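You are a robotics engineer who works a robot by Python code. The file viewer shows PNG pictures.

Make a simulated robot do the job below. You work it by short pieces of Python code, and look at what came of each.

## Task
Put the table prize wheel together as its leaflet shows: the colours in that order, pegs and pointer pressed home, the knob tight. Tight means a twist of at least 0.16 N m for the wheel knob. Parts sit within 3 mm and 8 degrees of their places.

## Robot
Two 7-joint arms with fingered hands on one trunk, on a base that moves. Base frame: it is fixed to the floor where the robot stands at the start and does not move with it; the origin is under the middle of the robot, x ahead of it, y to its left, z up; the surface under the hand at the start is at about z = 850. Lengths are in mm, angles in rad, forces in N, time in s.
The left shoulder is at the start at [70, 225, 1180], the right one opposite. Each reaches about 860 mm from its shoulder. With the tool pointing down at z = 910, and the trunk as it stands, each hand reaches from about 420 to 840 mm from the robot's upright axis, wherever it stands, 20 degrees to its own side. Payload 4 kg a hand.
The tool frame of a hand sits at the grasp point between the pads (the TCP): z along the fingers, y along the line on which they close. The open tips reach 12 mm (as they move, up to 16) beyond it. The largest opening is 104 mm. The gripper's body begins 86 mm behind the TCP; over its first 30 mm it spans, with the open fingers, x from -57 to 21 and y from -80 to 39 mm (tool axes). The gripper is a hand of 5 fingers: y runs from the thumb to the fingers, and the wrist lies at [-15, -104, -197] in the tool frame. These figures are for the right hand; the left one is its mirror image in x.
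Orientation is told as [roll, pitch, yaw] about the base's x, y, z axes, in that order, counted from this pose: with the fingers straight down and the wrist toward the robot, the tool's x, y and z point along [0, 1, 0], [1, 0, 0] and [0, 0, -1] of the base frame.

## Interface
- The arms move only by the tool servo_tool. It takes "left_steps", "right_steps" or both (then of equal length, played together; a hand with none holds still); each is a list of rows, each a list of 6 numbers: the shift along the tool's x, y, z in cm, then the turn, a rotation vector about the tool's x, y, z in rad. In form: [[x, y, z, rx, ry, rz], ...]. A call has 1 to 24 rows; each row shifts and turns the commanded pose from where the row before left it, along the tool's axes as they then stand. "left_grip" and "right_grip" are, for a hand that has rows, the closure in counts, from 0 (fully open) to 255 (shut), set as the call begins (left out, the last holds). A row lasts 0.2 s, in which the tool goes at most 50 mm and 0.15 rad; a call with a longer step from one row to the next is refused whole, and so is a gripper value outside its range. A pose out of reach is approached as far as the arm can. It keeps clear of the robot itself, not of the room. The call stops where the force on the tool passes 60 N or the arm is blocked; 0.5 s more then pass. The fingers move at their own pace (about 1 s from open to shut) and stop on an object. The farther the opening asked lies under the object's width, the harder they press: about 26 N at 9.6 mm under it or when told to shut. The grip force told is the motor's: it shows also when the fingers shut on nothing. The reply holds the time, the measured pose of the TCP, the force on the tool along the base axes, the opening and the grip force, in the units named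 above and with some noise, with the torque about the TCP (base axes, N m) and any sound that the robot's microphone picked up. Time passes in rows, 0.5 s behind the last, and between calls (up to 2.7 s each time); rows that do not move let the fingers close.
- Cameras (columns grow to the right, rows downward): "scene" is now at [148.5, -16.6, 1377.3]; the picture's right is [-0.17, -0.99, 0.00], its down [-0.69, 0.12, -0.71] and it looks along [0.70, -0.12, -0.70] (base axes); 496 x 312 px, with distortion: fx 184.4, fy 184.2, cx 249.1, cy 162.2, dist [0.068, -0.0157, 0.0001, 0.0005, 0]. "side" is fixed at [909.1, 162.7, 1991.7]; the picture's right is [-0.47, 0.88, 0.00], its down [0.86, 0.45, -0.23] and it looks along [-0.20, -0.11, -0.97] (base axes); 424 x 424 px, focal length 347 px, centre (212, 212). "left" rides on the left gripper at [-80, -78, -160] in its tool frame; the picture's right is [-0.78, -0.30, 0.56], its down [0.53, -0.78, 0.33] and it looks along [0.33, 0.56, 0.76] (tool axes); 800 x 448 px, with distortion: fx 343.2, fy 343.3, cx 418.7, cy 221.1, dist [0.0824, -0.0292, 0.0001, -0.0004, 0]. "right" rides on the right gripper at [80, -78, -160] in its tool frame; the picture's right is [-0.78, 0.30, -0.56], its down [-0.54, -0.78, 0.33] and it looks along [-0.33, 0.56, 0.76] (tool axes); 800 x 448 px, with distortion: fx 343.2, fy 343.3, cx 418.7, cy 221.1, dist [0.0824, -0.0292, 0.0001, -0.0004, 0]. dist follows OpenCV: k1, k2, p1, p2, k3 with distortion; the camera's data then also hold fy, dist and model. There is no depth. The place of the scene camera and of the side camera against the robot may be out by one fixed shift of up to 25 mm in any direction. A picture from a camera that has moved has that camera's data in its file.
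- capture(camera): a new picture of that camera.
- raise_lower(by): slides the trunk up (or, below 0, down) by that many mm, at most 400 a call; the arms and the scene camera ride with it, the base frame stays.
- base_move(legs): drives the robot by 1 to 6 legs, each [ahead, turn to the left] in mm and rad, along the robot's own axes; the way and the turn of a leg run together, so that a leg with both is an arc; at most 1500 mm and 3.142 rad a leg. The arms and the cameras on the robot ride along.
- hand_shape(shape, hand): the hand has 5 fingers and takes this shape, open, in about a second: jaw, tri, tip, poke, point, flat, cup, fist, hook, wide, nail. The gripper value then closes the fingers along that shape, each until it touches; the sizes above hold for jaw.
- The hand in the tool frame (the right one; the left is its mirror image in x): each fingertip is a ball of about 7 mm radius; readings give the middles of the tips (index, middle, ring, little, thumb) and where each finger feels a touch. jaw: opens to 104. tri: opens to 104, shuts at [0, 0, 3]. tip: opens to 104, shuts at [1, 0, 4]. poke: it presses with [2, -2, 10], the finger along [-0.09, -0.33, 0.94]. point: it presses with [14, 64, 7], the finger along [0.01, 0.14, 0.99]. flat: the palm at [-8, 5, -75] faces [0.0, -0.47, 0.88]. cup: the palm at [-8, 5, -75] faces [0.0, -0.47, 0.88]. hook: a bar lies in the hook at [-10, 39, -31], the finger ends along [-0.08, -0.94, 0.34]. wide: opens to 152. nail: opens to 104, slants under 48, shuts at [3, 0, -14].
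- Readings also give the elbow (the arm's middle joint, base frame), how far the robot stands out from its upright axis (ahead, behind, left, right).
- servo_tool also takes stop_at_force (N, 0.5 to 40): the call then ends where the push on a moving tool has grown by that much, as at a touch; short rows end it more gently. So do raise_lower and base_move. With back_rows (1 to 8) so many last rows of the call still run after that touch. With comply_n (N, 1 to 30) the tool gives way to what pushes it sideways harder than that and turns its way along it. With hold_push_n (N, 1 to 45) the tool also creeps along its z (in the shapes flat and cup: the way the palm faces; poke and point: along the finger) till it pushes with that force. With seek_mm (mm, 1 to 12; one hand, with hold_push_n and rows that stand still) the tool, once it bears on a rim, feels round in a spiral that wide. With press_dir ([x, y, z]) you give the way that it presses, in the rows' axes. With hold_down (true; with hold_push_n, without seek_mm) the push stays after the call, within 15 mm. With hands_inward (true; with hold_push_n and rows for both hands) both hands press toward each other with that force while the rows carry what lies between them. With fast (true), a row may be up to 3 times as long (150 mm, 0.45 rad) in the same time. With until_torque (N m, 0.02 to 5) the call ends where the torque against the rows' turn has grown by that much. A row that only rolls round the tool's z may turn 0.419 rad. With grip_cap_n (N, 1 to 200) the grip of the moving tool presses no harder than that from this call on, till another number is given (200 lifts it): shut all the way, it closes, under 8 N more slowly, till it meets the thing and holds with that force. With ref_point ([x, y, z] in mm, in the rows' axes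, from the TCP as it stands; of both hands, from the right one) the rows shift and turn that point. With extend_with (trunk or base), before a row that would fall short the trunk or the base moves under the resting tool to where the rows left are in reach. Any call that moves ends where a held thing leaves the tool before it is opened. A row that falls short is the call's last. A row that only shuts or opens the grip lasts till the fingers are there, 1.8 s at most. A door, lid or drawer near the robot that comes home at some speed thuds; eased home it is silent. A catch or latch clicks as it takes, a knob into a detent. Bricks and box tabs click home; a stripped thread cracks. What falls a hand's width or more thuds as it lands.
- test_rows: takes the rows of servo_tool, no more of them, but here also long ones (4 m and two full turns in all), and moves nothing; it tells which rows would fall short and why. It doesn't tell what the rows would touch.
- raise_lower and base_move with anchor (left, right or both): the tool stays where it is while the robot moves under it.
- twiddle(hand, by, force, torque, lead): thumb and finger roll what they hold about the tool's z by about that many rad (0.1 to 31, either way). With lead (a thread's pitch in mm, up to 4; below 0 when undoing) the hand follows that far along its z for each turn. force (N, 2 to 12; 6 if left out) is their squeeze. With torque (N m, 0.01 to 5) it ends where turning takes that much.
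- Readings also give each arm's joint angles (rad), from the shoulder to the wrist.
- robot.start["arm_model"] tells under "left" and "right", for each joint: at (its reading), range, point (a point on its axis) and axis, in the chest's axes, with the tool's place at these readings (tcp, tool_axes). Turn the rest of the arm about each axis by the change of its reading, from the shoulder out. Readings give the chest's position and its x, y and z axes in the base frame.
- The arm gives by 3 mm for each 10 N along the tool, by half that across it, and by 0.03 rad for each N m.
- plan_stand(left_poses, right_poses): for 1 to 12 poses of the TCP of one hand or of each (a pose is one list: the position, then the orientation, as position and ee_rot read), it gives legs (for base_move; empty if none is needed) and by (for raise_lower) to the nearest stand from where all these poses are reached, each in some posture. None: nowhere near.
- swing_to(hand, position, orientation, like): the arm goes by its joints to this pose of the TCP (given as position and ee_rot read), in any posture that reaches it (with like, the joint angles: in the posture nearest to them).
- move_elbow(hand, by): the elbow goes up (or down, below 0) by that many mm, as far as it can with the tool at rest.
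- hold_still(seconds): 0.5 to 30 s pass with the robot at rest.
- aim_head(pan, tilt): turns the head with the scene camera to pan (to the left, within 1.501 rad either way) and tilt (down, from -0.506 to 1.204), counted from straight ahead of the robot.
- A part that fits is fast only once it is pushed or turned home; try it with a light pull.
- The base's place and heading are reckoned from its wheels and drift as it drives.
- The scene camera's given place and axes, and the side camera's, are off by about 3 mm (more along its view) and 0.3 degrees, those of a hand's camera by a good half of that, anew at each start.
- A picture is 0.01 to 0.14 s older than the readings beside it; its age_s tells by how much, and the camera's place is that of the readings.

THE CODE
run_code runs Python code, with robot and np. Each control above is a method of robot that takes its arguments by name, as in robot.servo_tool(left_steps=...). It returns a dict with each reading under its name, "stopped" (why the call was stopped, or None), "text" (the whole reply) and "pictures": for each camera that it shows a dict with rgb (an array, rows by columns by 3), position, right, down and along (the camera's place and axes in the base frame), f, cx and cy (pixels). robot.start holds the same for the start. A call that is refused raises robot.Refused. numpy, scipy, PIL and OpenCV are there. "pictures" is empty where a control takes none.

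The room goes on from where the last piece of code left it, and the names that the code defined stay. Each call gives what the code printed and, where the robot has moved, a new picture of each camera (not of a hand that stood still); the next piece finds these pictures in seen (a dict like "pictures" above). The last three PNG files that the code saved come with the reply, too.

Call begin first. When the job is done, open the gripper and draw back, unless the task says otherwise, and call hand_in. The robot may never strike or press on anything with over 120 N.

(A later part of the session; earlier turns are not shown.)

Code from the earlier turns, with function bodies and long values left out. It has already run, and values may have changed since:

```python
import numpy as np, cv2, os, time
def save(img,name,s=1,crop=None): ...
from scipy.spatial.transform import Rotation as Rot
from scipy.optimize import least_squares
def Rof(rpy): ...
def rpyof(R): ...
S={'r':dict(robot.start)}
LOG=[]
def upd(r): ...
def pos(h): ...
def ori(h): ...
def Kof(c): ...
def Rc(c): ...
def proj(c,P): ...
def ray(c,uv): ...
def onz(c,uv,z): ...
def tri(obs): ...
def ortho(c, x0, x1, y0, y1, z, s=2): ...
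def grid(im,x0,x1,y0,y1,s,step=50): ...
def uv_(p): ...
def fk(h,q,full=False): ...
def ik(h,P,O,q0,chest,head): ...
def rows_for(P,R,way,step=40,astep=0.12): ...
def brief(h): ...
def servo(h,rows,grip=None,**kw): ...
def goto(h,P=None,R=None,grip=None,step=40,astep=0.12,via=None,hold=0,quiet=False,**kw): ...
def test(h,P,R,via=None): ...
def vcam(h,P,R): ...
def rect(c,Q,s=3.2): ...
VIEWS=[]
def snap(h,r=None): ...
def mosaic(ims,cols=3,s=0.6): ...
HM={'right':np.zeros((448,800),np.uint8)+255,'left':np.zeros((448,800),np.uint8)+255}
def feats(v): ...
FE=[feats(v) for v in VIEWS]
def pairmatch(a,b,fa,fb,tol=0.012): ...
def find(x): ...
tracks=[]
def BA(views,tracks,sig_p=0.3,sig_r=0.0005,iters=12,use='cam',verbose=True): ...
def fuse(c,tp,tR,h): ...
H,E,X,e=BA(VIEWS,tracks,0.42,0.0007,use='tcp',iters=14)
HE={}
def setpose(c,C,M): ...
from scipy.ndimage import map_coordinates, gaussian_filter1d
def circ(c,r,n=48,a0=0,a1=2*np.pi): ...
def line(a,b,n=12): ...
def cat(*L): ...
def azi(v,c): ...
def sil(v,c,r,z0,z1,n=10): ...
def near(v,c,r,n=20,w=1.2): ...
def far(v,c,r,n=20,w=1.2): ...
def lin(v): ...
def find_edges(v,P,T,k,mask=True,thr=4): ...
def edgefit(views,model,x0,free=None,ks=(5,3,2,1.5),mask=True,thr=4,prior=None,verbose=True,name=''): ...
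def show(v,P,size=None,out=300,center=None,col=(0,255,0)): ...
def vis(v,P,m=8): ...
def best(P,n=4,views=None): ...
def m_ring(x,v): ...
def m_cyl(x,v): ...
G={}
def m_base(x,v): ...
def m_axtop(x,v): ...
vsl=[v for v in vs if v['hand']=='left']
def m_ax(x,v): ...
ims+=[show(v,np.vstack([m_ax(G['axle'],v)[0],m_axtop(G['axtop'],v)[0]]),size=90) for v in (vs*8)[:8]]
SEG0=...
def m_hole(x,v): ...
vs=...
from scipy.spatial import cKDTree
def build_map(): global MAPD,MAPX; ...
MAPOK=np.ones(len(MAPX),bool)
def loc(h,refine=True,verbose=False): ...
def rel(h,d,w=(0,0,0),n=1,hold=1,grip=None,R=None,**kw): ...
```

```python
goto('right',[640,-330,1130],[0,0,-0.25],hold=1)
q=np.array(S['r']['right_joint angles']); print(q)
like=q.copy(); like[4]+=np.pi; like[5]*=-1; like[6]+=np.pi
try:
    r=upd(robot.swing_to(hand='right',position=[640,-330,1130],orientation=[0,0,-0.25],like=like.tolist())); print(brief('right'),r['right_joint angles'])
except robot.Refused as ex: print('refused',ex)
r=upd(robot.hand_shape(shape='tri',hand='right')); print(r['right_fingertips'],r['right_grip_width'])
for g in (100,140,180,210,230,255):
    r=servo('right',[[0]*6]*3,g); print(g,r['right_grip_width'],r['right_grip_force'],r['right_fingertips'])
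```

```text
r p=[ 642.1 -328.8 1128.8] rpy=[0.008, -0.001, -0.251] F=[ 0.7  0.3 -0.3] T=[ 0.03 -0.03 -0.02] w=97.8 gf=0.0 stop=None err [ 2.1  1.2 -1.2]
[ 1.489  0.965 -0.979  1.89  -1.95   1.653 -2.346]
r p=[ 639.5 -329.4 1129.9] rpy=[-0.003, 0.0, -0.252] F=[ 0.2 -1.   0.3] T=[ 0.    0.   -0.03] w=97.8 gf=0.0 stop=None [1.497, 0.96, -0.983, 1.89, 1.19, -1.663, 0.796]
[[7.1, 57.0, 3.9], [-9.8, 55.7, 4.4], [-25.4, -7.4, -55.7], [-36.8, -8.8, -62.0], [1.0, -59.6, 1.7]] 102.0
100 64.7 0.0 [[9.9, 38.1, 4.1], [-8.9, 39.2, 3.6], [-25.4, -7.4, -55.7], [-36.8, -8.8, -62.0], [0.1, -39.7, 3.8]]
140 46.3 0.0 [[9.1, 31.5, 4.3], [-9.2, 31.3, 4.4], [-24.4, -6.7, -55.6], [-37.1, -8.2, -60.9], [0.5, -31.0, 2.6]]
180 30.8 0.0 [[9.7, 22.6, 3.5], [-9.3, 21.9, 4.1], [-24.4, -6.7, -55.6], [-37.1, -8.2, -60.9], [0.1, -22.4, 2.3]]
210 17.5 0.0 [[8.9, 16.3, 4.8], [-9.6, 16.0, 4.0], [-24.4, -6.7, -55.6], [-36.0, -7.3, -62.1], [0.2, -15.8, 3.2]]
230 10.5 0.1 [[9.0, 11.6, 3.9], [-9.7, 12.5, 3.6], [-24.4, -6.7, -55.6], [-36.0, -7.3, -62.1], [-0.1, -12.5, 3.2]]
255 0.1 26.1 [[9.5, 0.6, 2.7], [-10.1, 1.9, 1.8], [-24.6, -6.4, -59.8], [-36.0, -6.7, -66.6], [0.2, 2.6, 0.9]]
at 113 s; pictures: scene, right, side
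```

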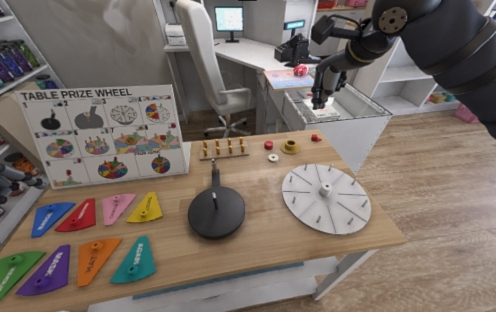

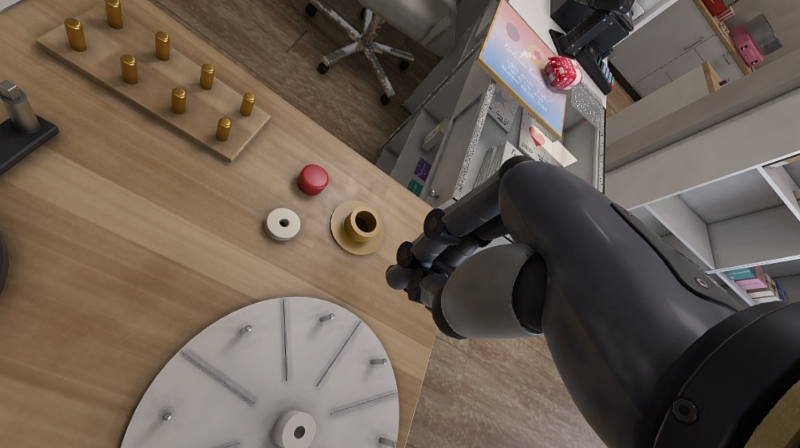

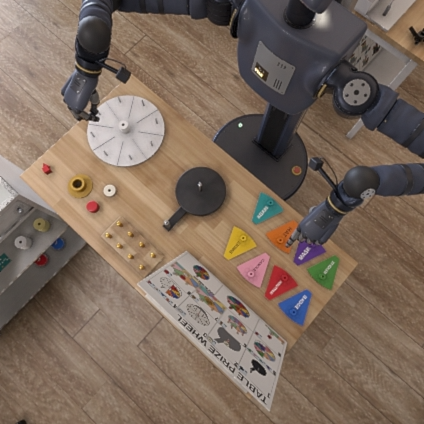

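```python
def gw(w): return int(np.clip(round(255-w/0.415),0,255))
def fix(h,P,R=None,tol=0.6,n=4,hold=1,verbose=True,axes=(1,1,1)):
    for i in range(n+1):
        c=loc(h); d=(np.array(P)-c['P'])*axes
        w=np.zeros(3) if R is None else Rot.from_matrix(R@c['R'].T).as_rotvec()
        if (np.linalg.norm(d)<tol and np.linalg.norm(w)<0.004) or i==n: break
        rel(h,d*(1 if np.linalg.norm(d)>1.2 else 0.7),w,R=c['R'],hold=hold)
    if verbose: print(h[0],'fix',i,'P',c['P'].round(2),'err',(-d).round(2),(w*1000).round(1),'n',c['nin'],'sd',c['sd'].round(2))
    return c
W=G['washer']; Rw=Rof([0,0,0.3])
Pw=np.array([W[0],W[1],0])+Rw@[0,0.85,0]
goto('right',Pw+[0,0,960],Rw,grip=gw(58),hold=1)
c1=loc('right',verbose=True)
goto('right',Pw+[0,0,885],Rw,hold=1,step=25)
c=fix('right',Pw+[0,0,885],Rw)
x=edgefit([c],m_ring,W,free=[0,1],mask=False,name='washer')
save(np.hstack([show(c,m_ring(W,c)[0],size=250,out=600),show(c1,m_ring(W,c)[0],size=250,out=600)]),'a.png')
```

```text
r p=[ 766.2 -294.3  964.6] rpy=[0.001, 0.005, 0.304] F=[-0.1 -0.1  0.6] T=[-0.01  0.01  0.01] w=57.1 gf=0.1 stop=None err [1.087 0.178 4.6  ]
r loc [ 765.5  -294.3   964.58] [0.0009, 0.0038, 0.3037] d [-0.54 -0.07  0.11] n 77 sd [0.11 0.12 0.22]
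r p=[ 763.6 -293.8  881.4] rpy=[0.002, -0.003, 0.296] F=[1.1 0.6 0.6] T=[-0.02 -0.02  0.  ] w=57.1 gf=0.0 stop=None err [-1.513  0.678 -3.6  ]
r fix 4 P [ 764.85 -294.26  883.95] err [-0.26  0.21 -1.05] [-1.1  1.  -1.8] n 15 sd [0.15 0.15 0.24]
washer [ 763.91 -294.53  862.78   19.87    5.34] views 1 n 71 med 0.26
at 129 s; pictures: scene, right, side, a.png
```

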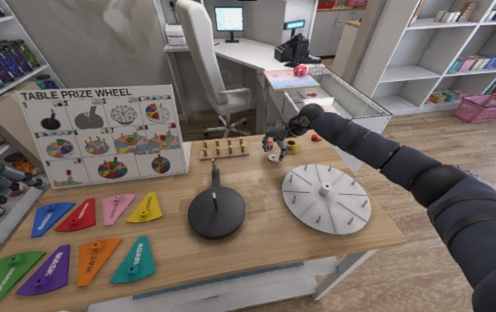

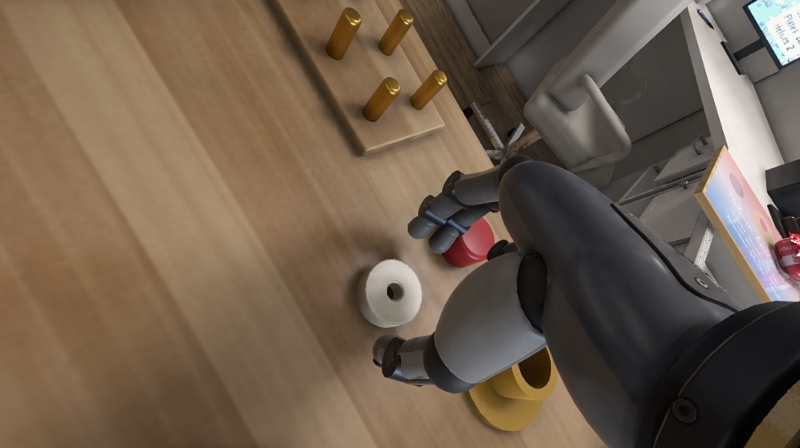

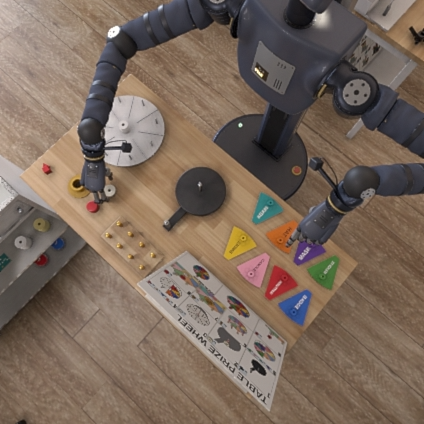

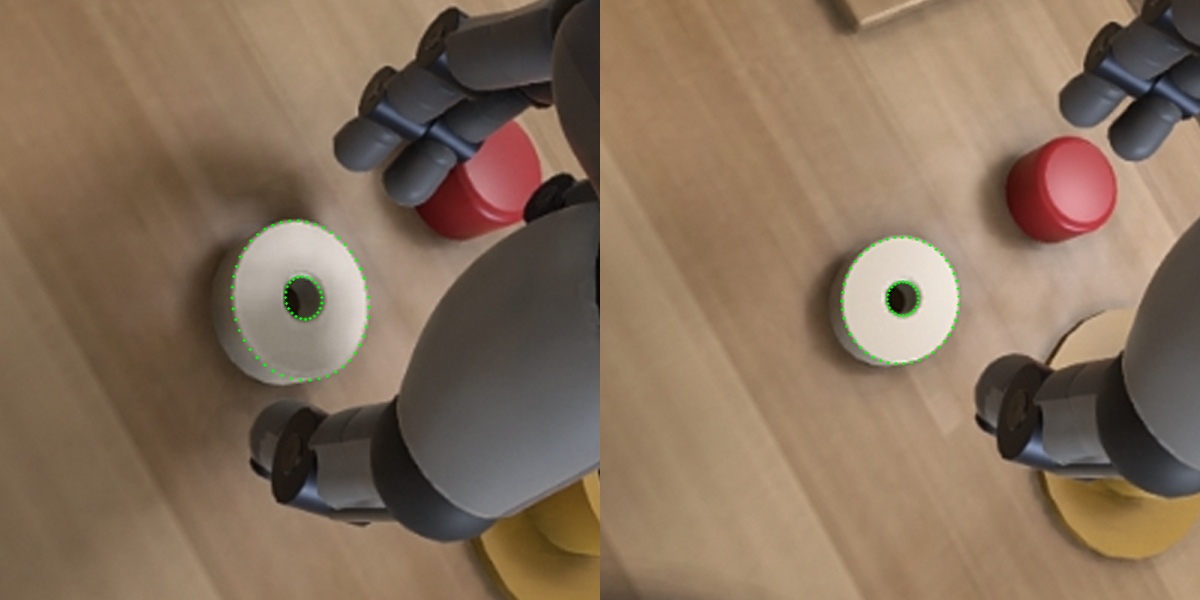

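```python
rel('right',Pw+[0,0,866]-c['P'],R=c['R'],n=2); c=loc('right',verbose=True); print(brief('right'))
r=rel('right',[0,0,-6],R=c['R'],n=8,stop_at_force=2.5); print(r['text']); c=loc('right',verbose=True)
```

```text
r loc [ 766.77 -294.42  866.36] [-0.0, -0.0022, 0.3028] d [-0.57  0.69 -0.23] n 16 sd [0.27 0.16 0.26]
r p=[ 767.1 -295.7  867.1] rpy=[0.001, -0.001, 0.301] F=[-0.2  0.3 -0.3] T=[-0.01 -0.01 -0.05] w=57.1 gf=0.0 stop=None
clock: 135.1
left_position: [640.4, 302.8, 1059.8]
left_ee_rot: [-0.004, 0.001, -0.253]
left_wrist_force: [-1.0, -0.2, -0.5]
left_wrist_torque: [0.0, -0.02, 0.02]
left_grip_width: 97.3
left_grip_force: 0.0
left_shape: tip
left_fingertips: [[-1.2, 58.0, 2.4], [9.2, -3.2, -46.7], [25.1, -6.9, -56.2], [36.4, -7.9, -61.2], [-0.6, -58.6, 1.9]]
left_joint angles: [1.089, 1.707, -0.812, 2.391, 1.389, -1.23, 0.77]
left_elbow: [356.7, 585.1, 1207.4]
right_position: [765.8, -294.4, 860.7]
right_ee_rot: [0.001, -0.001, 0.301]
right_wrist_force: [0.7, -1.4, 1.8]
right_wrist_torque: [0.03, 0.02, -0.01]
right_grip_width: 57.1
right_grip_force: 0.1
right_shape: tri
right_fingertips: [[9.8, 36.8, 4.2], [-7.7, 34.9, 4.5], [-24.6, -6.4, -54.4], [-35.6, -8.0, -62.2], [0.6, -37.8, 2.7]]
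right_touch: [[13.8, 37.7, 11.5], [-13.0, 35.1, 12.2], -, -, [4.6, -40.6, 12.0]]
right_joint angles: [1.063, 0.675, -1.107, 1.34, 1.15, -0.951, 0.021]
right_elbow: [369.0, -418.9, 1056.4]
right joints allow a turn about the tool's z of: [2.443, -1.047]
trunk travel left (down, up): [-675.0, 265.0]
robot x, y, heading: [169.7, 63.1, -0.249]
stands out: [729.0, 270.0, 626.0, 496.0]
chest position: [173.7, 61.8, 1180.0]
chest axes: [[0.9693, -0.2459, 0.0001], [0.2459, 0.9693, 0.0], [-0.0001, 0.0, 1.0]]
head pan, tilt: [-0.168, 0.775]
r loc [ 765.79 -293.96  861.55] [0.001, -0.0021, 0.3013] d [0.27 0.54 0.57] n 11 sd [0.13 0.14 0.24]
at 135 s; pictures: scene, right, side
```

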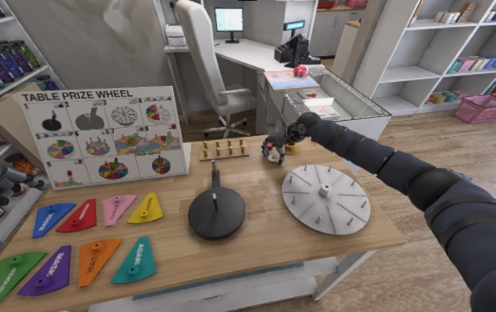

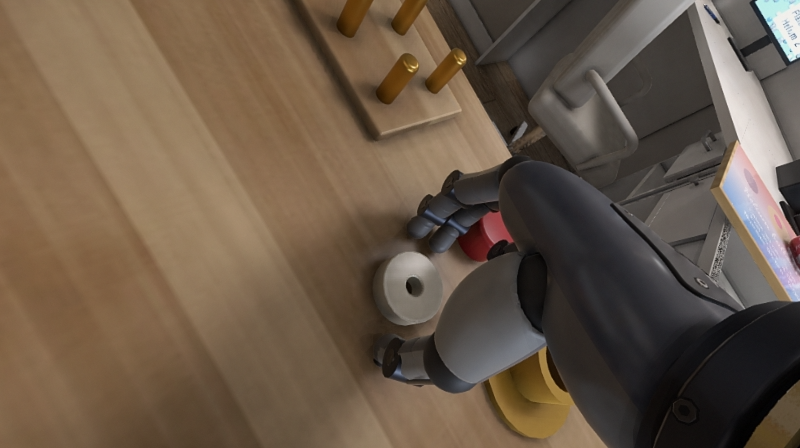

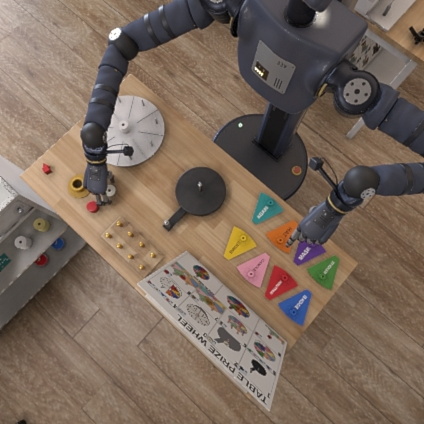

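```python
def fing(h):
    r=LOG[-1]; return f"tips={r.get(h+'_fingertips')} touch={r.get(h+'_touch')}"
rel('right',[-0.4,0,2.0],R=c['R'])
r=servo('right',[[0]*6]*4,255,grip_cap_n=12); print(brief('right'),fing('right'))
cg=loc('right',verbose=True)
x=edgefit([cg],m_ring,W,free=[0,1],mask=False,name='washer'); print('in tool',cg['R'].T@(x[:3]-cg['P']))
rel('right',[0,0,30],n=4); rel('right',[0,0,80],n=3,hold=3); print(brief('right'),fing('right'))
c=loc('right',verbose=True)
def toolview(c):
    t=dict(c); t.pop('_f',None); M=HE[c['hand']]['M']; F=np.diag([1,-1,-1.])
    # frame: x=tool x, y=-tool y, z=-tool z (z up)
    t['position']=F@HE[c['hand']]['p']; t['right'],t['down'],t['along']=M@F; return t
FL=np.diag([1,-1,-1.])
x0=np.r_[FL@cg['R'].T@(x[:3]-cg['P']),W[3:]]; t=toolview(c)
xh=edgefit([t],m_ring,x0,free=[0,1],mask=False,name='held'); xh2=edgefit([t],m_ring,x0,free=[0,1,2],mask=False,name='held z')
save(np.hstack([show(cg,m_ring(x,c)[0],size=150,out=600),show(t,m_ring(xh,c)[0],size=150,out=600)]),'a.png')
```

```text
r p=[ 765.6 -294.1  862.8] rpy=[0.001, -0.001, 0.301] F=[-0.4  0.8 -0.4] T=[ 0.01 -0.03  0.  ] w=28.0 gf=11.5 stop=None tips=[[8.7, 13.8, 2.2], [-9.3, 21.0, 5.4], [-25.4, -6.5, -61.1], [-36.8, -8.7, -66.8], [0.7, -24.8, 2.9]] touch=[[4.9, 10.3, 1.6], [-8.2, 16.8, 4.6], None, None, [-0.5, -18.9, 3.2]]
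r loc [ 765.97 -294.11  863.24] [0.0006, -0.0016, 0.3015] d [0.14 0.63 0.45] n 16 sd [0.14 0.12 0.23]
washer [ 766.32 -294.26  862.78   19.87    5.34] views 1 n 54 med 0.46
in tool [-0.248  0.291  0.46 ]
r p=[ 765.6 -294.   973.2] rpy=[0.001, -0.001, 0.301] F=[ 0.7  0.7 -0.2] T=[0.02 0.01 0.04] w=25.5 gf=11.7 stop=None tips=[[8.1, 14.2, 2.8], [-7.9, 21.7, 4.7], [-24.5, -4.0, -65.6], [-36.8, -6.6, -70.9], [-0.4, -23.7, 2.9]] touch=[[4.6, 10.4, 2.9], [-7.2, 16.8, 5.0], None, None, [-0.9, -19.0, 2.9]]
r loc [ 766.26 -293.81  972.63] [-0.0001, -0.0012, 0.3021] d [-0.16  0.06 -0.03] n 88 sd [0.12 0.13 0.21]
held [-0.66 -0.67 -0.46 19.87  5.34] views 1 n 52 med 0.4
held z [ 7.2   4.43 12.54 19.87  5.34] views 1 n 48 med 0.51
at 145 s; pictures: scene, right, side, a.png
```

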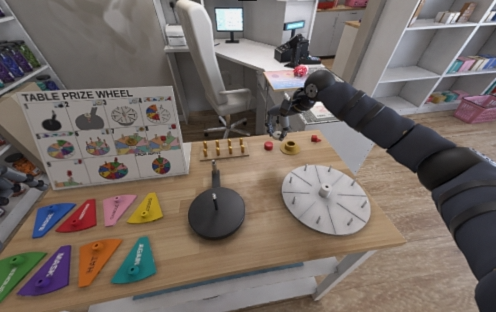

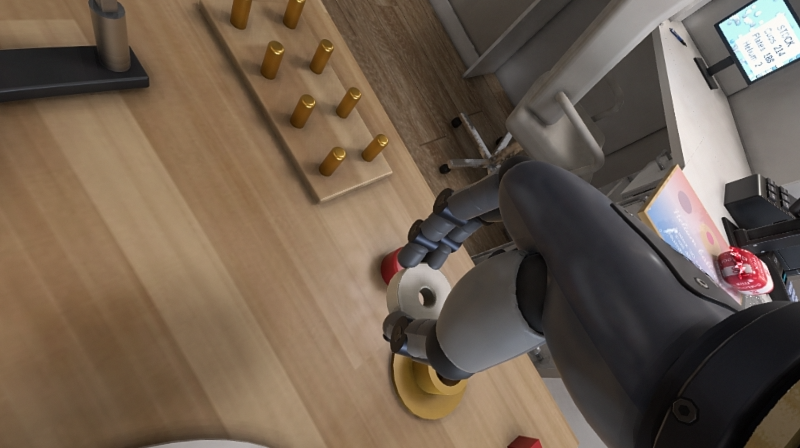

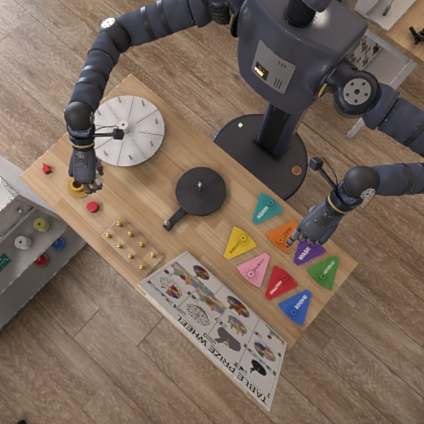

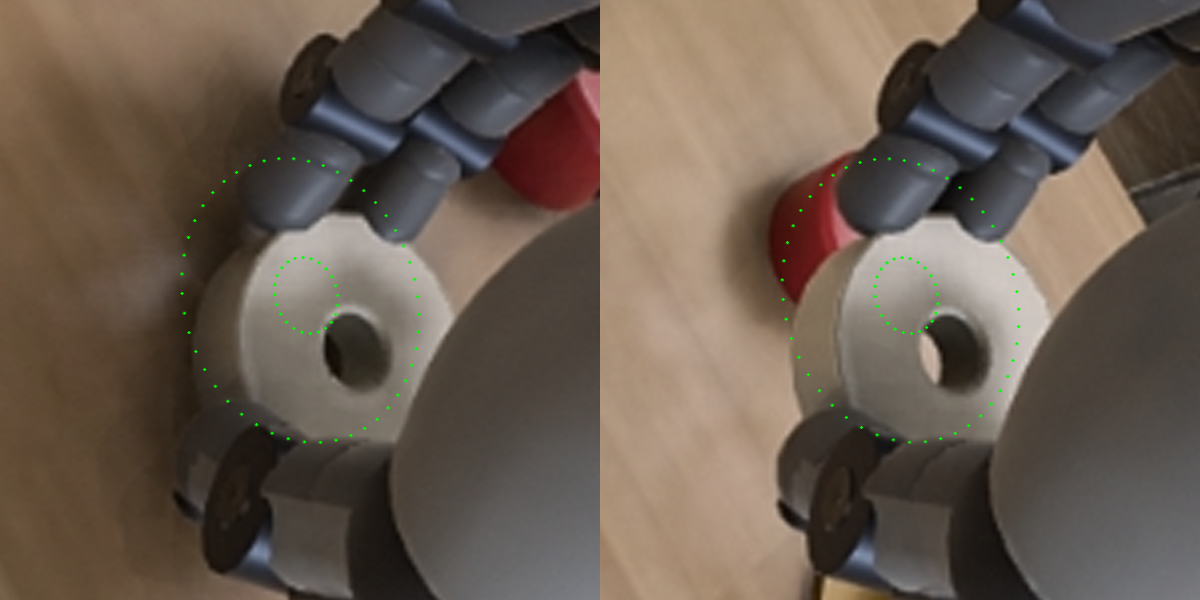

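```python
def tilt(model):
    # x = [cx,cy,cz,tx,ty(mrad), ...rest]; model built about the origin, upright
    def m(x,v):
        Rt=Rot.from_rotvec([x[3]/1000,x[4]/1000,0]).as_matrix(); vv={'position':Rt.T@(v['position']-x[:3])}
        P,T=model(np.r_[0,0,0,x[5:]],vv); return P@Rt.T+x[:3],T@Rt.T
    return m
def m_wash(x,v): return cat(circ(x[:3],x[3]),circ(x[:3],x[4],24),near(v,[x[0],x[1],x[2]-12],x[3],24,1.2))
t=toolview(c); tg=toolview(cg)
out=[]
for tt in (tg,t):
    p=onz(tt,proj(tt,[0,0,0])[0]+np.array([12.5,12.5]),-0.4)[0]; print(p)
    xh=edgefit([tt],tilt(m_wash),[*p,0,0,19.87,5.34],free=[0,1,2,3,4],mask=False,name='held',prior=[5,5,1,100,100,1,1],ks=(4,3,2,1.5))
    out.append(show(tt,tilt(m_wash)(xh,tt)[0],size=120,out=600))
save(np.hstack(out),'a.png')
```

```text
[-10.308   2.378  -0.4  ]
held [-10.61   3.32  -0.31  24.67 -40.09  19.87   5.34] views 1 n 72 med 0.26
[-10.308   2.378  -0.4  ]
held [ -9.63   4.67   2.57  57.8  -52.48  19.87   5.34] views 1 n 69 med 0.31
at 145 s; pictures: a.png
```

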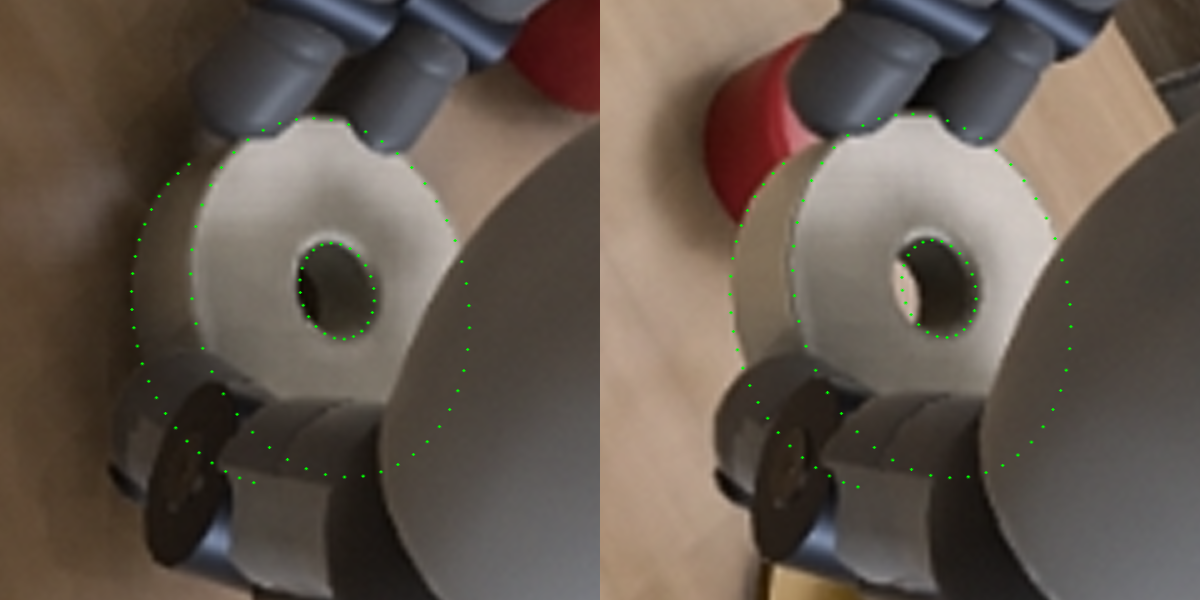

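```python
rel('right',[0,0,868-c['P'][2]],n=4,hold=3,R=c['R']); c=loc('right',verbose=True)
r=rel('right',[0,0,863.0-c['P'][2]],n=6,R=c['R'],stop_at_force=2); print(brief('right'),fing('right'))
r=servo('right',[[0]*6]*3,gw(60)); print(brief('right'),fing('right'))
rel('right',[0,0,40],n=2,hold=2)
r=upd(robot.hand_shape(shape='tip',hand='right'))
r=servo('right',[[0]*6]*2,gw(54)); print(brief('right'),fing('right'))
c=loc('right',verbose=True)
p0=cg['P']+cg['R']@FL@[-10.6,3.3,0]
W2=edgefit([c],m_ring,[p0[0],p0[1],*W[2:]],free=[0,1],ks=(10,6,3,2,1.5),name='washer')
save(show(c,m_ring(W2,c)[0],size=200,out=500),'a.png')
```

```text
r loc [ 766.89 -293.84  867.69] [0.0002, -0.0021, 0.3025] d [-0.1   0.4   0.29] n 18 sd [0.11 0.11 0.22]
r p=[ 763.8 -294.4  863.1] rpy=[0.001, -0.001, 0.301] F=[-0.8  0.1  0.6] T=[ 0.03 -0.01  0.03] w=25.8 gf=11.9 stop=None tips=[[9.5, 13.5, 2.5], [-9.6, 22.4, 4.2], [-24.5, -4.0, -65.6], [-36.8, -6.6, -70.9], [-0.2, -24.4, 2.7]] touch=[[5.6, 9.8, 3.0], [-8.6, 16.4, 4.6], None, None, [-2.0, -18.8, 3.0]]
r p=[ 764.1 -294.2  862.7] rpy=[0.001, -0.001, 0.301] F=[0.5 0.5 0.6] T=[-0.02  0.    0.01] w=58.1 gf=0.0 stop=None tips=[[8.6, 35.7, 3.8], [-8.5, 37.2, 3.8], [-25.1, -6.6, -56.1], [-37.0, -8.3, -61.1], [-0.2, -37.7, 2.5]] touch=None
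r p=[ 765.2 -294.3  903.1] rpy=[0.001, -0.001, 0.301] F=[ 1.1 -0.1 -0.2] T=[0.05 0.01 0.04] w=53.1 gf=0.1 stop=None tips=[[0.0, 32.5, 4.4], [-8.8, -4.3, -47.7], [-25.1, -6.6, -56.1], [-35.6, -8.3, -61.6], [0.0, -33.9, 2.7]] touch=None
r loc [ 765.08 -293.92  903.24] [0.0006, -0.0016, 0.3021] d [-0.15  0.41  0.34] n 36 sd [0.12 0.12 0.22]
washer [ 765.3  -305.66  862.78   19.87    5.34] views 1 n 61 med 0.27
at 158 s; pictures: scene, right, side, a.png
```

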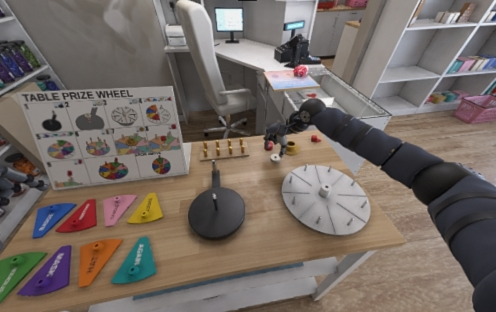

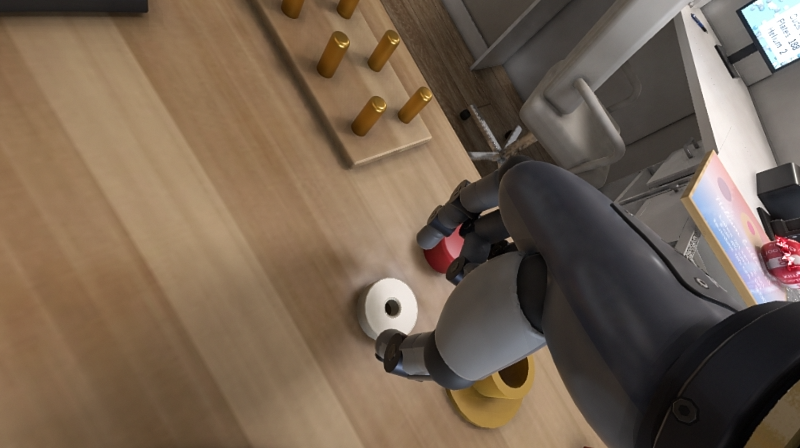

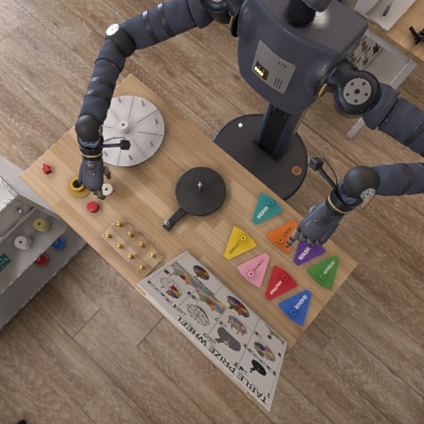

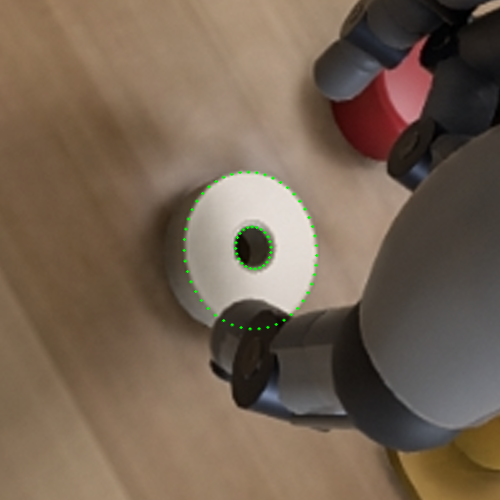

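```python
def Rtool(h,yaw,lean=0.0): return Rof([0,0,yaw])@Rot.from_rotvec([0,lean*(1 if h=='right' else -1),0]).as_matrix()
PIN=np.array([0,-0.4,3.5])
Rw=Rtool('right',0.3,0.3)
Pw=np.array([W2[0],W2[1],859.6])-Rw@PIN
goto('right',Pw+[0,0,25],Rw,hold=3)
c=fix('right',Pw+[0,0,16],Rw,n=2)
W3=edgefit([c],m_ring,W2,free=[0,1],ks=(4,3,2,1.5),name='washer')
Pw=np.array([W3[0],W3[1],859.6])-Rw@PIN
rel('right',Pw-c['P'],R=c['R'],n=6,stop_at_force=2.5); print(brief('right'),fing('right'))
c=fix('right',Pw,None,n=2,tol=0.8)
W4=edgefit([c],m_ring,W3,free=[0,1],ks=(4,3,2,1.5),name='washer',mask=False); print(c['R'].T@(np.r_[W4[:2],859.6]-c['P']))
save(show(c,m_ring(W4,c)[0],size=200,out=500),'a.png')
```

```text
r p=[ 767.  -306.   887.9] rpy=[0.301, -0.003, 0.297] F=[-0.1  0.1  1.1] T=[ 0.    0.   -0.03] w=53.1 gf=0.0 stop=None err [ 1.014  0.527 -0.044]
r fix 2 P [ 766.83 -307.02  879.37] err [ 0.85 -0.49  0.42] [ 4.3 -1.2 -2.4] n 17 sd [0.2  0.23 0.29]
washer [ 765.35 -305.79  862.78   19.87    5.34] views 1 n 59 med 0.3
r p=[ 765.  -308.1  864.9] rpy=[0.296, 0.001, 0.303] F=[ 0.4  0.5 -0.1] T=[0.01 0.01 0.  ] w=53.1 gf=0.2 stop=None tips=[[0.0, 32.5, 4.4], [-8.8, -4.3, -47.7], [-25.1, -6.6, -56.1], [-35.6, -8.3, -61.6], [0.0, -33.9, 2.7]] touch=None
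r fix 2 P [ 765.7  -306.29  863.36] err [-0.34  0.38  0.42] [0. 0. 0.] n 27 sd [0.11 0.14 0.22]
washer [ 765.35 -305.49  862.78   19.87    5.34] views 1 n 70 med 0.25
[-0.274 -0.091  3.847]
at 171 s; pictures: scene, right, side, a.png
```

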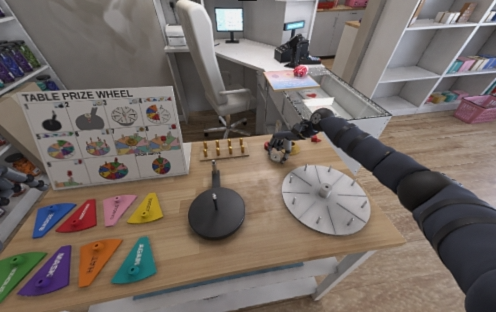

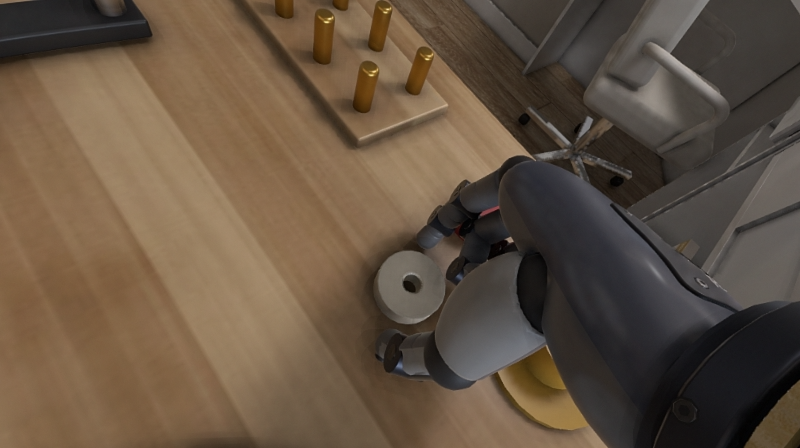

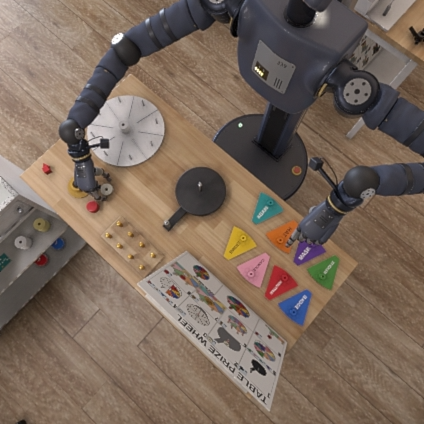

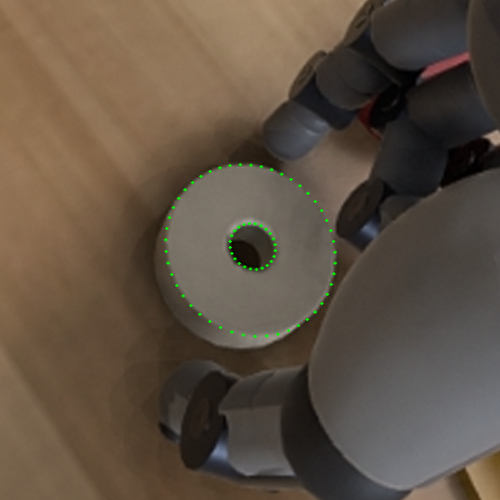

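```python
rel('right',[0,0,-0.9],R=c['R'])
r=servo('right',[[0]*6]*5,255,grip_cap_n=8); print(brief('right'),fing('right'))
cg=loc('right',verbose=True)
xg=edgefit([cg],tilt(m_wash),[*W4[:3],0,0,19.87,5.34],free=[0,1,2,3,4],mask=False,name='gripped',prior=[5,5,.3,100,100,1,1],ks=(5,3,2,1.5))
rel('right',[0,0,30],n=4); rel('right',[0,0,90],n=3,hold=3); print(brief('right'),fing('right'))
c=loc('right',verbose=True)
def carry(p,c0,c1): return c1['P']+c1['R']@c0['R'].T@(np.array(p)-c0['P'])
p=carry(xg[:3],cg,c); print(p)
xh=edgefit([c],tilt(m_wash),[*p,0,0,19.87,5.34],free=[0,1,2,3,4],mask=False,name='held',prior=[5,5,.3,100,100,1,1],ks=(5,3,2,1.5))
save(np.hstack([show(cg,tilt(m_wash)(xg,cg)[0],size=120,out=500),show(c,tilt(m_wash)(xh,c)[0],size=120,out=500)]),'a.png')
```

```text
r p=[ 766.1 -307.1  861.8] rpy=[0.296, 0.001, 0.301] F=[ 0.4  0.1 -0.7] T=[-0.05 -0.01 -0.01] w=33.1 gf=3.8 stop=None tips=[[-0.2, 21.8, 3.9], [-8.3, -2.8, -55.1], [-25.1, -6.4, -62.1], [-36.2, -6.7, -68.3], [0.5, -26.0, 2.6]] touch=[[-0.1, 17.4, 4.5], None, None, None, [-1.1, -19.8, 2.5]]
r loc [ 765.99 -306.16  862.34] [0.2976, 0.0019, 0.3025] d [-0.49  0.53  0.48] n 23 sd [0.11 0.14 0.24]
gripped [ 763.49 -306.21  862.36   18.26  -11.54   19.87    5.34] views 1 n 91 med 0.23
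r p=[ 766.9 -305.8  982.6] rpy=[0.298, 0.004, 0.292] F=[-0.8 -0.4 -0.8] T=[-0.01 -0.01  0.03] w=32.0 gf=3.9 stop=None tips=[[-0.2, 21.8, 3.9], [-7.3, -3.6, -54.3], [-25.1, -6.4, -62.1], [-36.2, -6.7, -68.3], [0.9, -26.1, 3.8]] touch=[[1.2, 16.9, 4.5], None, None, None, [1.0, -20.2, 2.7]]
r loc [ 766.55 -305.71  982.68] [0.2977, 0.0037, 0.2942] d [-0.29  0.34 -0.01] n 42 sd [0.13 0.17 0.25]
[ 764.04  -305.739  982.698]
held [ 764.5  -304.96  981.7    -9.17   -0.22   19.87    5.34] views 1 n 91 med 0.18
at 180 s; pictures: scene, right, side, a.png
```

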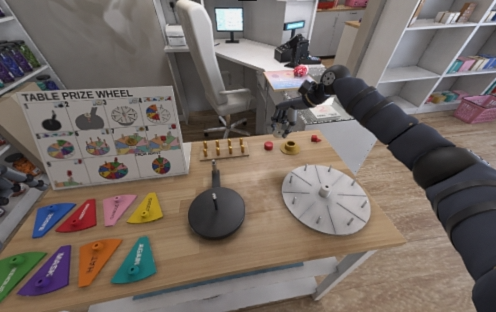

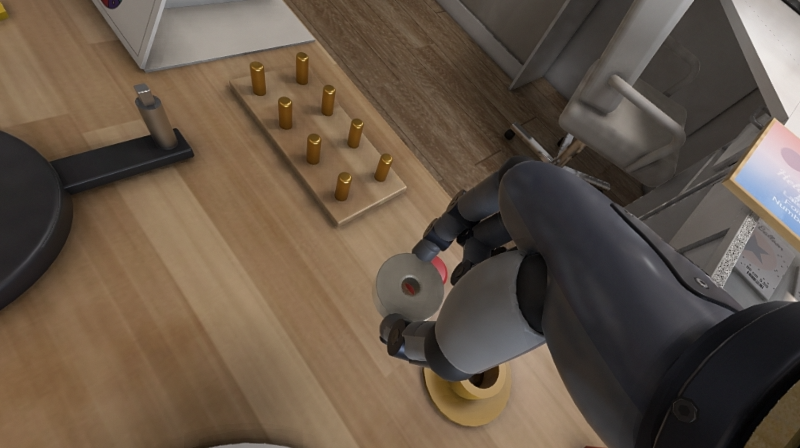

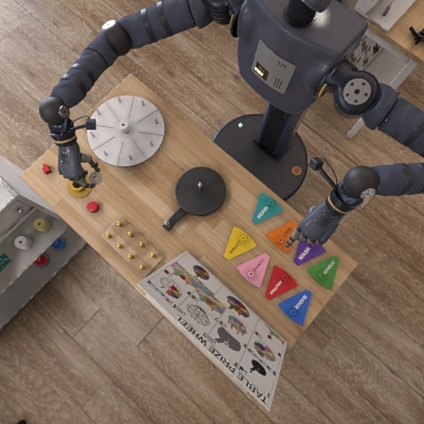

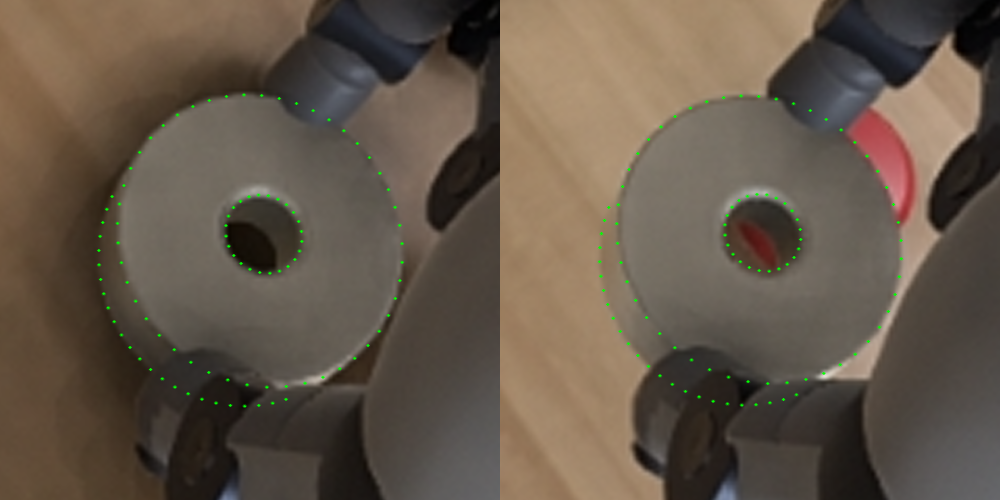

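```python
AX=np.array([625.65,-22.8,945.5])
hold_t=c['R'].T@(xh[:3]-c['P']); print(hold_t)
Rw=Rtool('right',0.3,0.3)
Pt=AX+[0,0,12+8]-Rw@hold_t
goto('right',Pt+[0,0,20],Rw,hold=3,step=30)
for P,R in [([700,190,990],[0,-0.2,-0.9]),([690,170,990],[0,-0.15,-1.0])]:
    vc=vcam('left',P,R); print(vc['position'],proj(vc,AX),test('left',P,R)[:60])
goto('left',[700,190,990],[0,-0.2,-0.9],hold=3,via=[([690,230,1040],Rof([0,-0.1,-0.6]))])
c=fix('right',Pt,Rw,n=2); cl=loc('left',verbose=True)
p=c['P']+c['R']@hold_t
xa=edgefit([c],tilt(m_wash),[*p,0,0,19.87,5.34],free=[0,1,2,3,4],mask=False,name='right',prior=[5,5,.3,100,100,1,1],ks=(5,3,2,1.5))
xb=edgefit([c,cl],tilt(m_wash),[*p,0,0,19.87,5.34],free=[0,1,2,3,4],mask=False,name='both',ks=(3,2,1.5))
print(edgefit([cl],m_ax,G['axle'],free=[0,1],name='axle',ks=(3,2)))
save(np.hstack([show(v,np.vstack([tilt(m_wash)(xb,v)[0],m_ax(G['axle'],v)[0]]),size=150,out=600) for v in(c,cl)]),'a.png')
```

```text
[ 0.963 -1.733  1.33 ]
r p=[625.5 -23.8 985.2] rpy=[0.306, -0.001, 0.309] F=[-0.1 -0.1  0.4] T=[0.04 0.   0.01] w=33.1 gf=3.7 stop=None err [-2.193 -0.258 -1.286]
[ 570.36   224.669 1131.414] [[653.226  29.622]] every row is in reach
left fingertips at the last pose, as n
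[ 568.36   211.377 1136.622] [[596.146  52.339]] every row is in reach
left fingertips at the last pose, as n
l p=[700.1 189.5 989. ] rpy=[0.007, -0.201, -0.895] F=[ 0.5  0.1 -0.6] T=[0. 0. 0.] w=97.3 gf=0.0 stop=None err [ 0.1 -0.5 -1. ]
r fix 2 P [627.69 -23.69 966.19] err [-0.01 -0.15 -0.29] [ 3.  -6.9 -0.7] n 237 sd [0.1  0.09 0.14]
l loc [699.34 189.24 989.34] [0.0058, -0.2009, -0.8959] d [-0.07  0.35  0.19] n 137 sd [0.06 0.06 0.12]
right [625.11 -23.81 965.32   8.02 -40.59  19.87   5.34] views 1 n 87 med 0.16
both [625.56 -23.78 965.21   1.47   7.17  19.87   5.34] views 2 n 141 med 0.27
axle [625.67 -22.95   4.77 873.2  931.93] views 1 n 40 med 0.11
[625.665 -22.947   4.772 873.199 931.934]
at 192 s; pictures: scene, right, left, side, a.png
```

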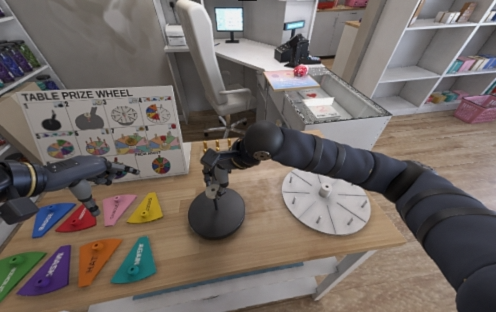

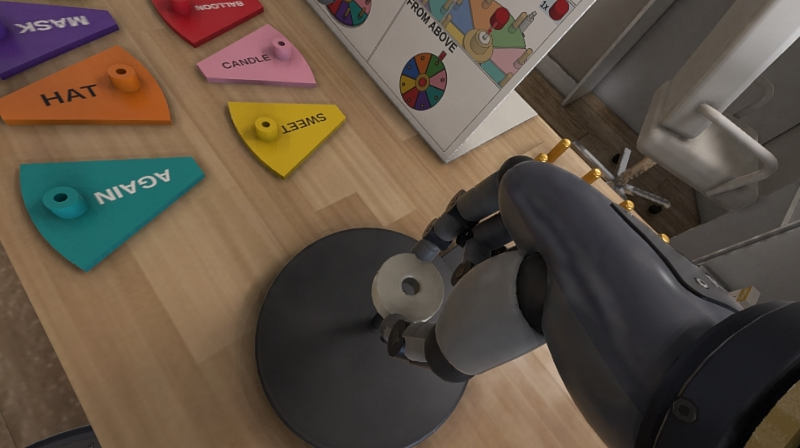

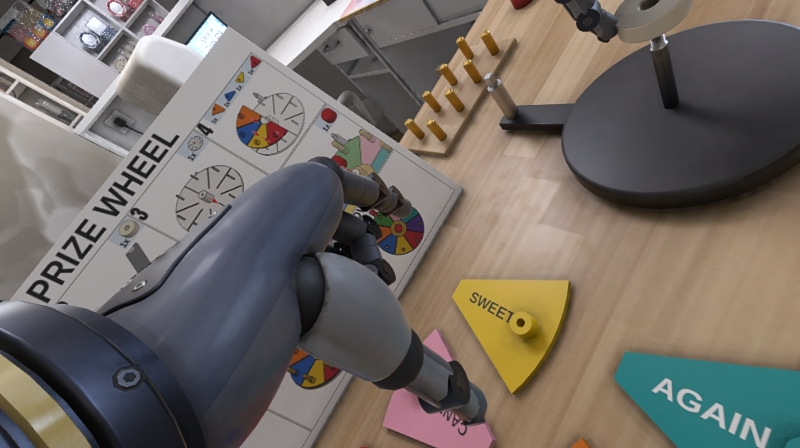

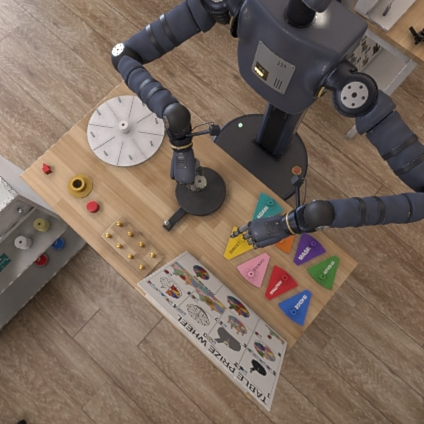

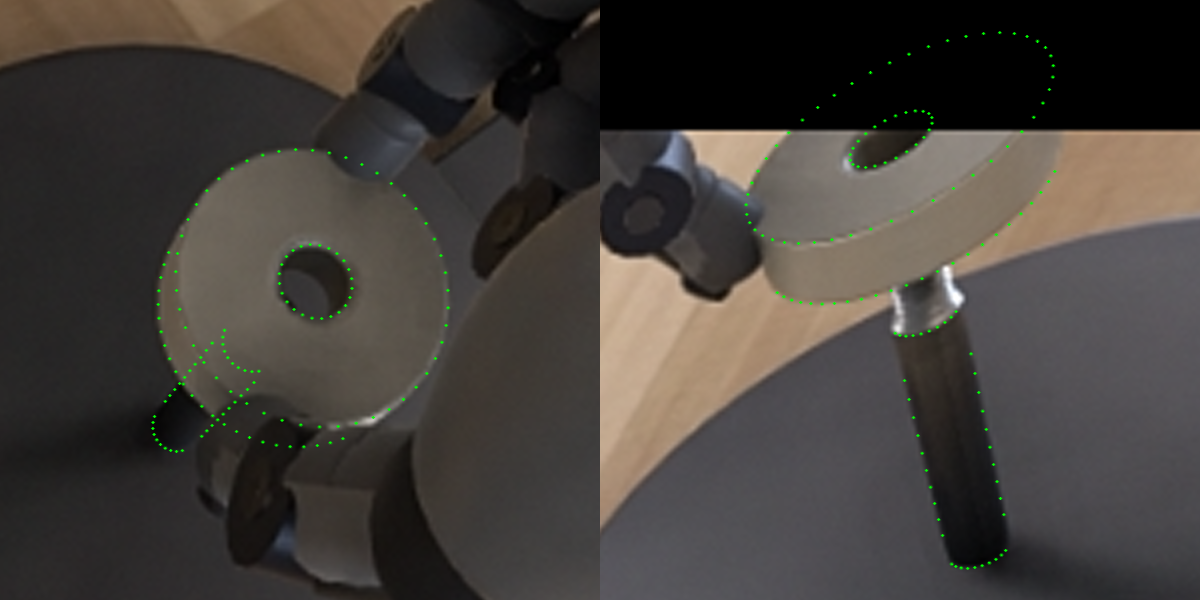

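```python
rel('right',[0.1,0.9,-5],R=c['R'],n=2); c=loc('right',verbose=True)
xa=edgefit([c],tilt(m_wash),[*(c['P']+c['R']@hold_t),0,0,19.87,5.34],free=[0,1],mask=False,name='right',ks=(5,3,2,1.5))
r=rel('right',[0,0,-30],R=c['R'],n=12,stop_at_force=3); print(brief('right'),fing('right'))
if not r['stopped']:
    c=loc('right',verbose=True)
    xa=edgefit([c],tilt(m_wash),[*(c['P']+c['R']@hold_t),0,0,19.87,5.34],free=[0,1],mask=False,name='right',ks=(5,3,2,1.5))
    r=rel('right',[0,0,884.5-xa[2]],R=c['R'],n=16,stop_at_force=3); print(brief('right'),fing('right'))
c=loc('right',verbose=True)
```

```text
r loc [627.45 -23.29 962.  ] [0.2987, 0.0071, 0.3005] d [-0.95 -0.62 -0.06] n 200 sd [0.11 0.09 0.15]
right [625.21 -23.42 961.03   0.     0.    19.87   5.34] views 1 n 84 med 0.28
r p=[625.9 -22.9 933.3] rpy=[0.299, 0.007, 0.299] F=[-0.1  0.  -1.2] T=[0.03 0.01 0.01] w=24.7 gf=3.3 stop=None tips=[[1.5, 15.6, 3.1], [-8.3, -4.9, -55.0], [-24.9, -6.3, -61.3], [-36.2, -6.7, -68.3], [0.4, -21.1, 2.2]] touch=[None, None, None, None, [2.7, -15.5, -4.3]]
r loc [625.51 -23.69 932.38] [0.2983, 0.0075, 0.3006] d [-0.71 -0.58 -0.17] n 131 sd [0.11 0.11 0.15]
right [623.09 -23.65 931.41   0.     0.    19.87   5.34] views 1 n 32 med 0.64
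r p=[626.3 -23.3 932.6] rpy=[0.299, 0.007, 0.299] F=[1.3 0.7 0.3] T=[-0.01 -0.02 -0.02] w=12.3 gf=8.2 stop=stopped in row 3 (right hand): the force on the tool changed by as much as was asked; the commanded pose now lies on the row's line, as far along as the tool got tips=[[1.8, 9.3, 2.9], [-7.6, -2.7, -58.2], [-25.2, -4.3, -65.2], [-36.9, -6.4, -70.7], [1.4, -11.3, 1.8]] touch=[[1.7, 4.1, 3.6], None, None, None, [1.1, -5.4, 2.1]]
r loc [626.62 -23.63 931.69] [0.2985, 0.0067, 0.3006] d [-0.08  0.08 -0.59] n 130 sd [0.1  0.1  0.15]
at 202 s; pictures: scene, right, side
```

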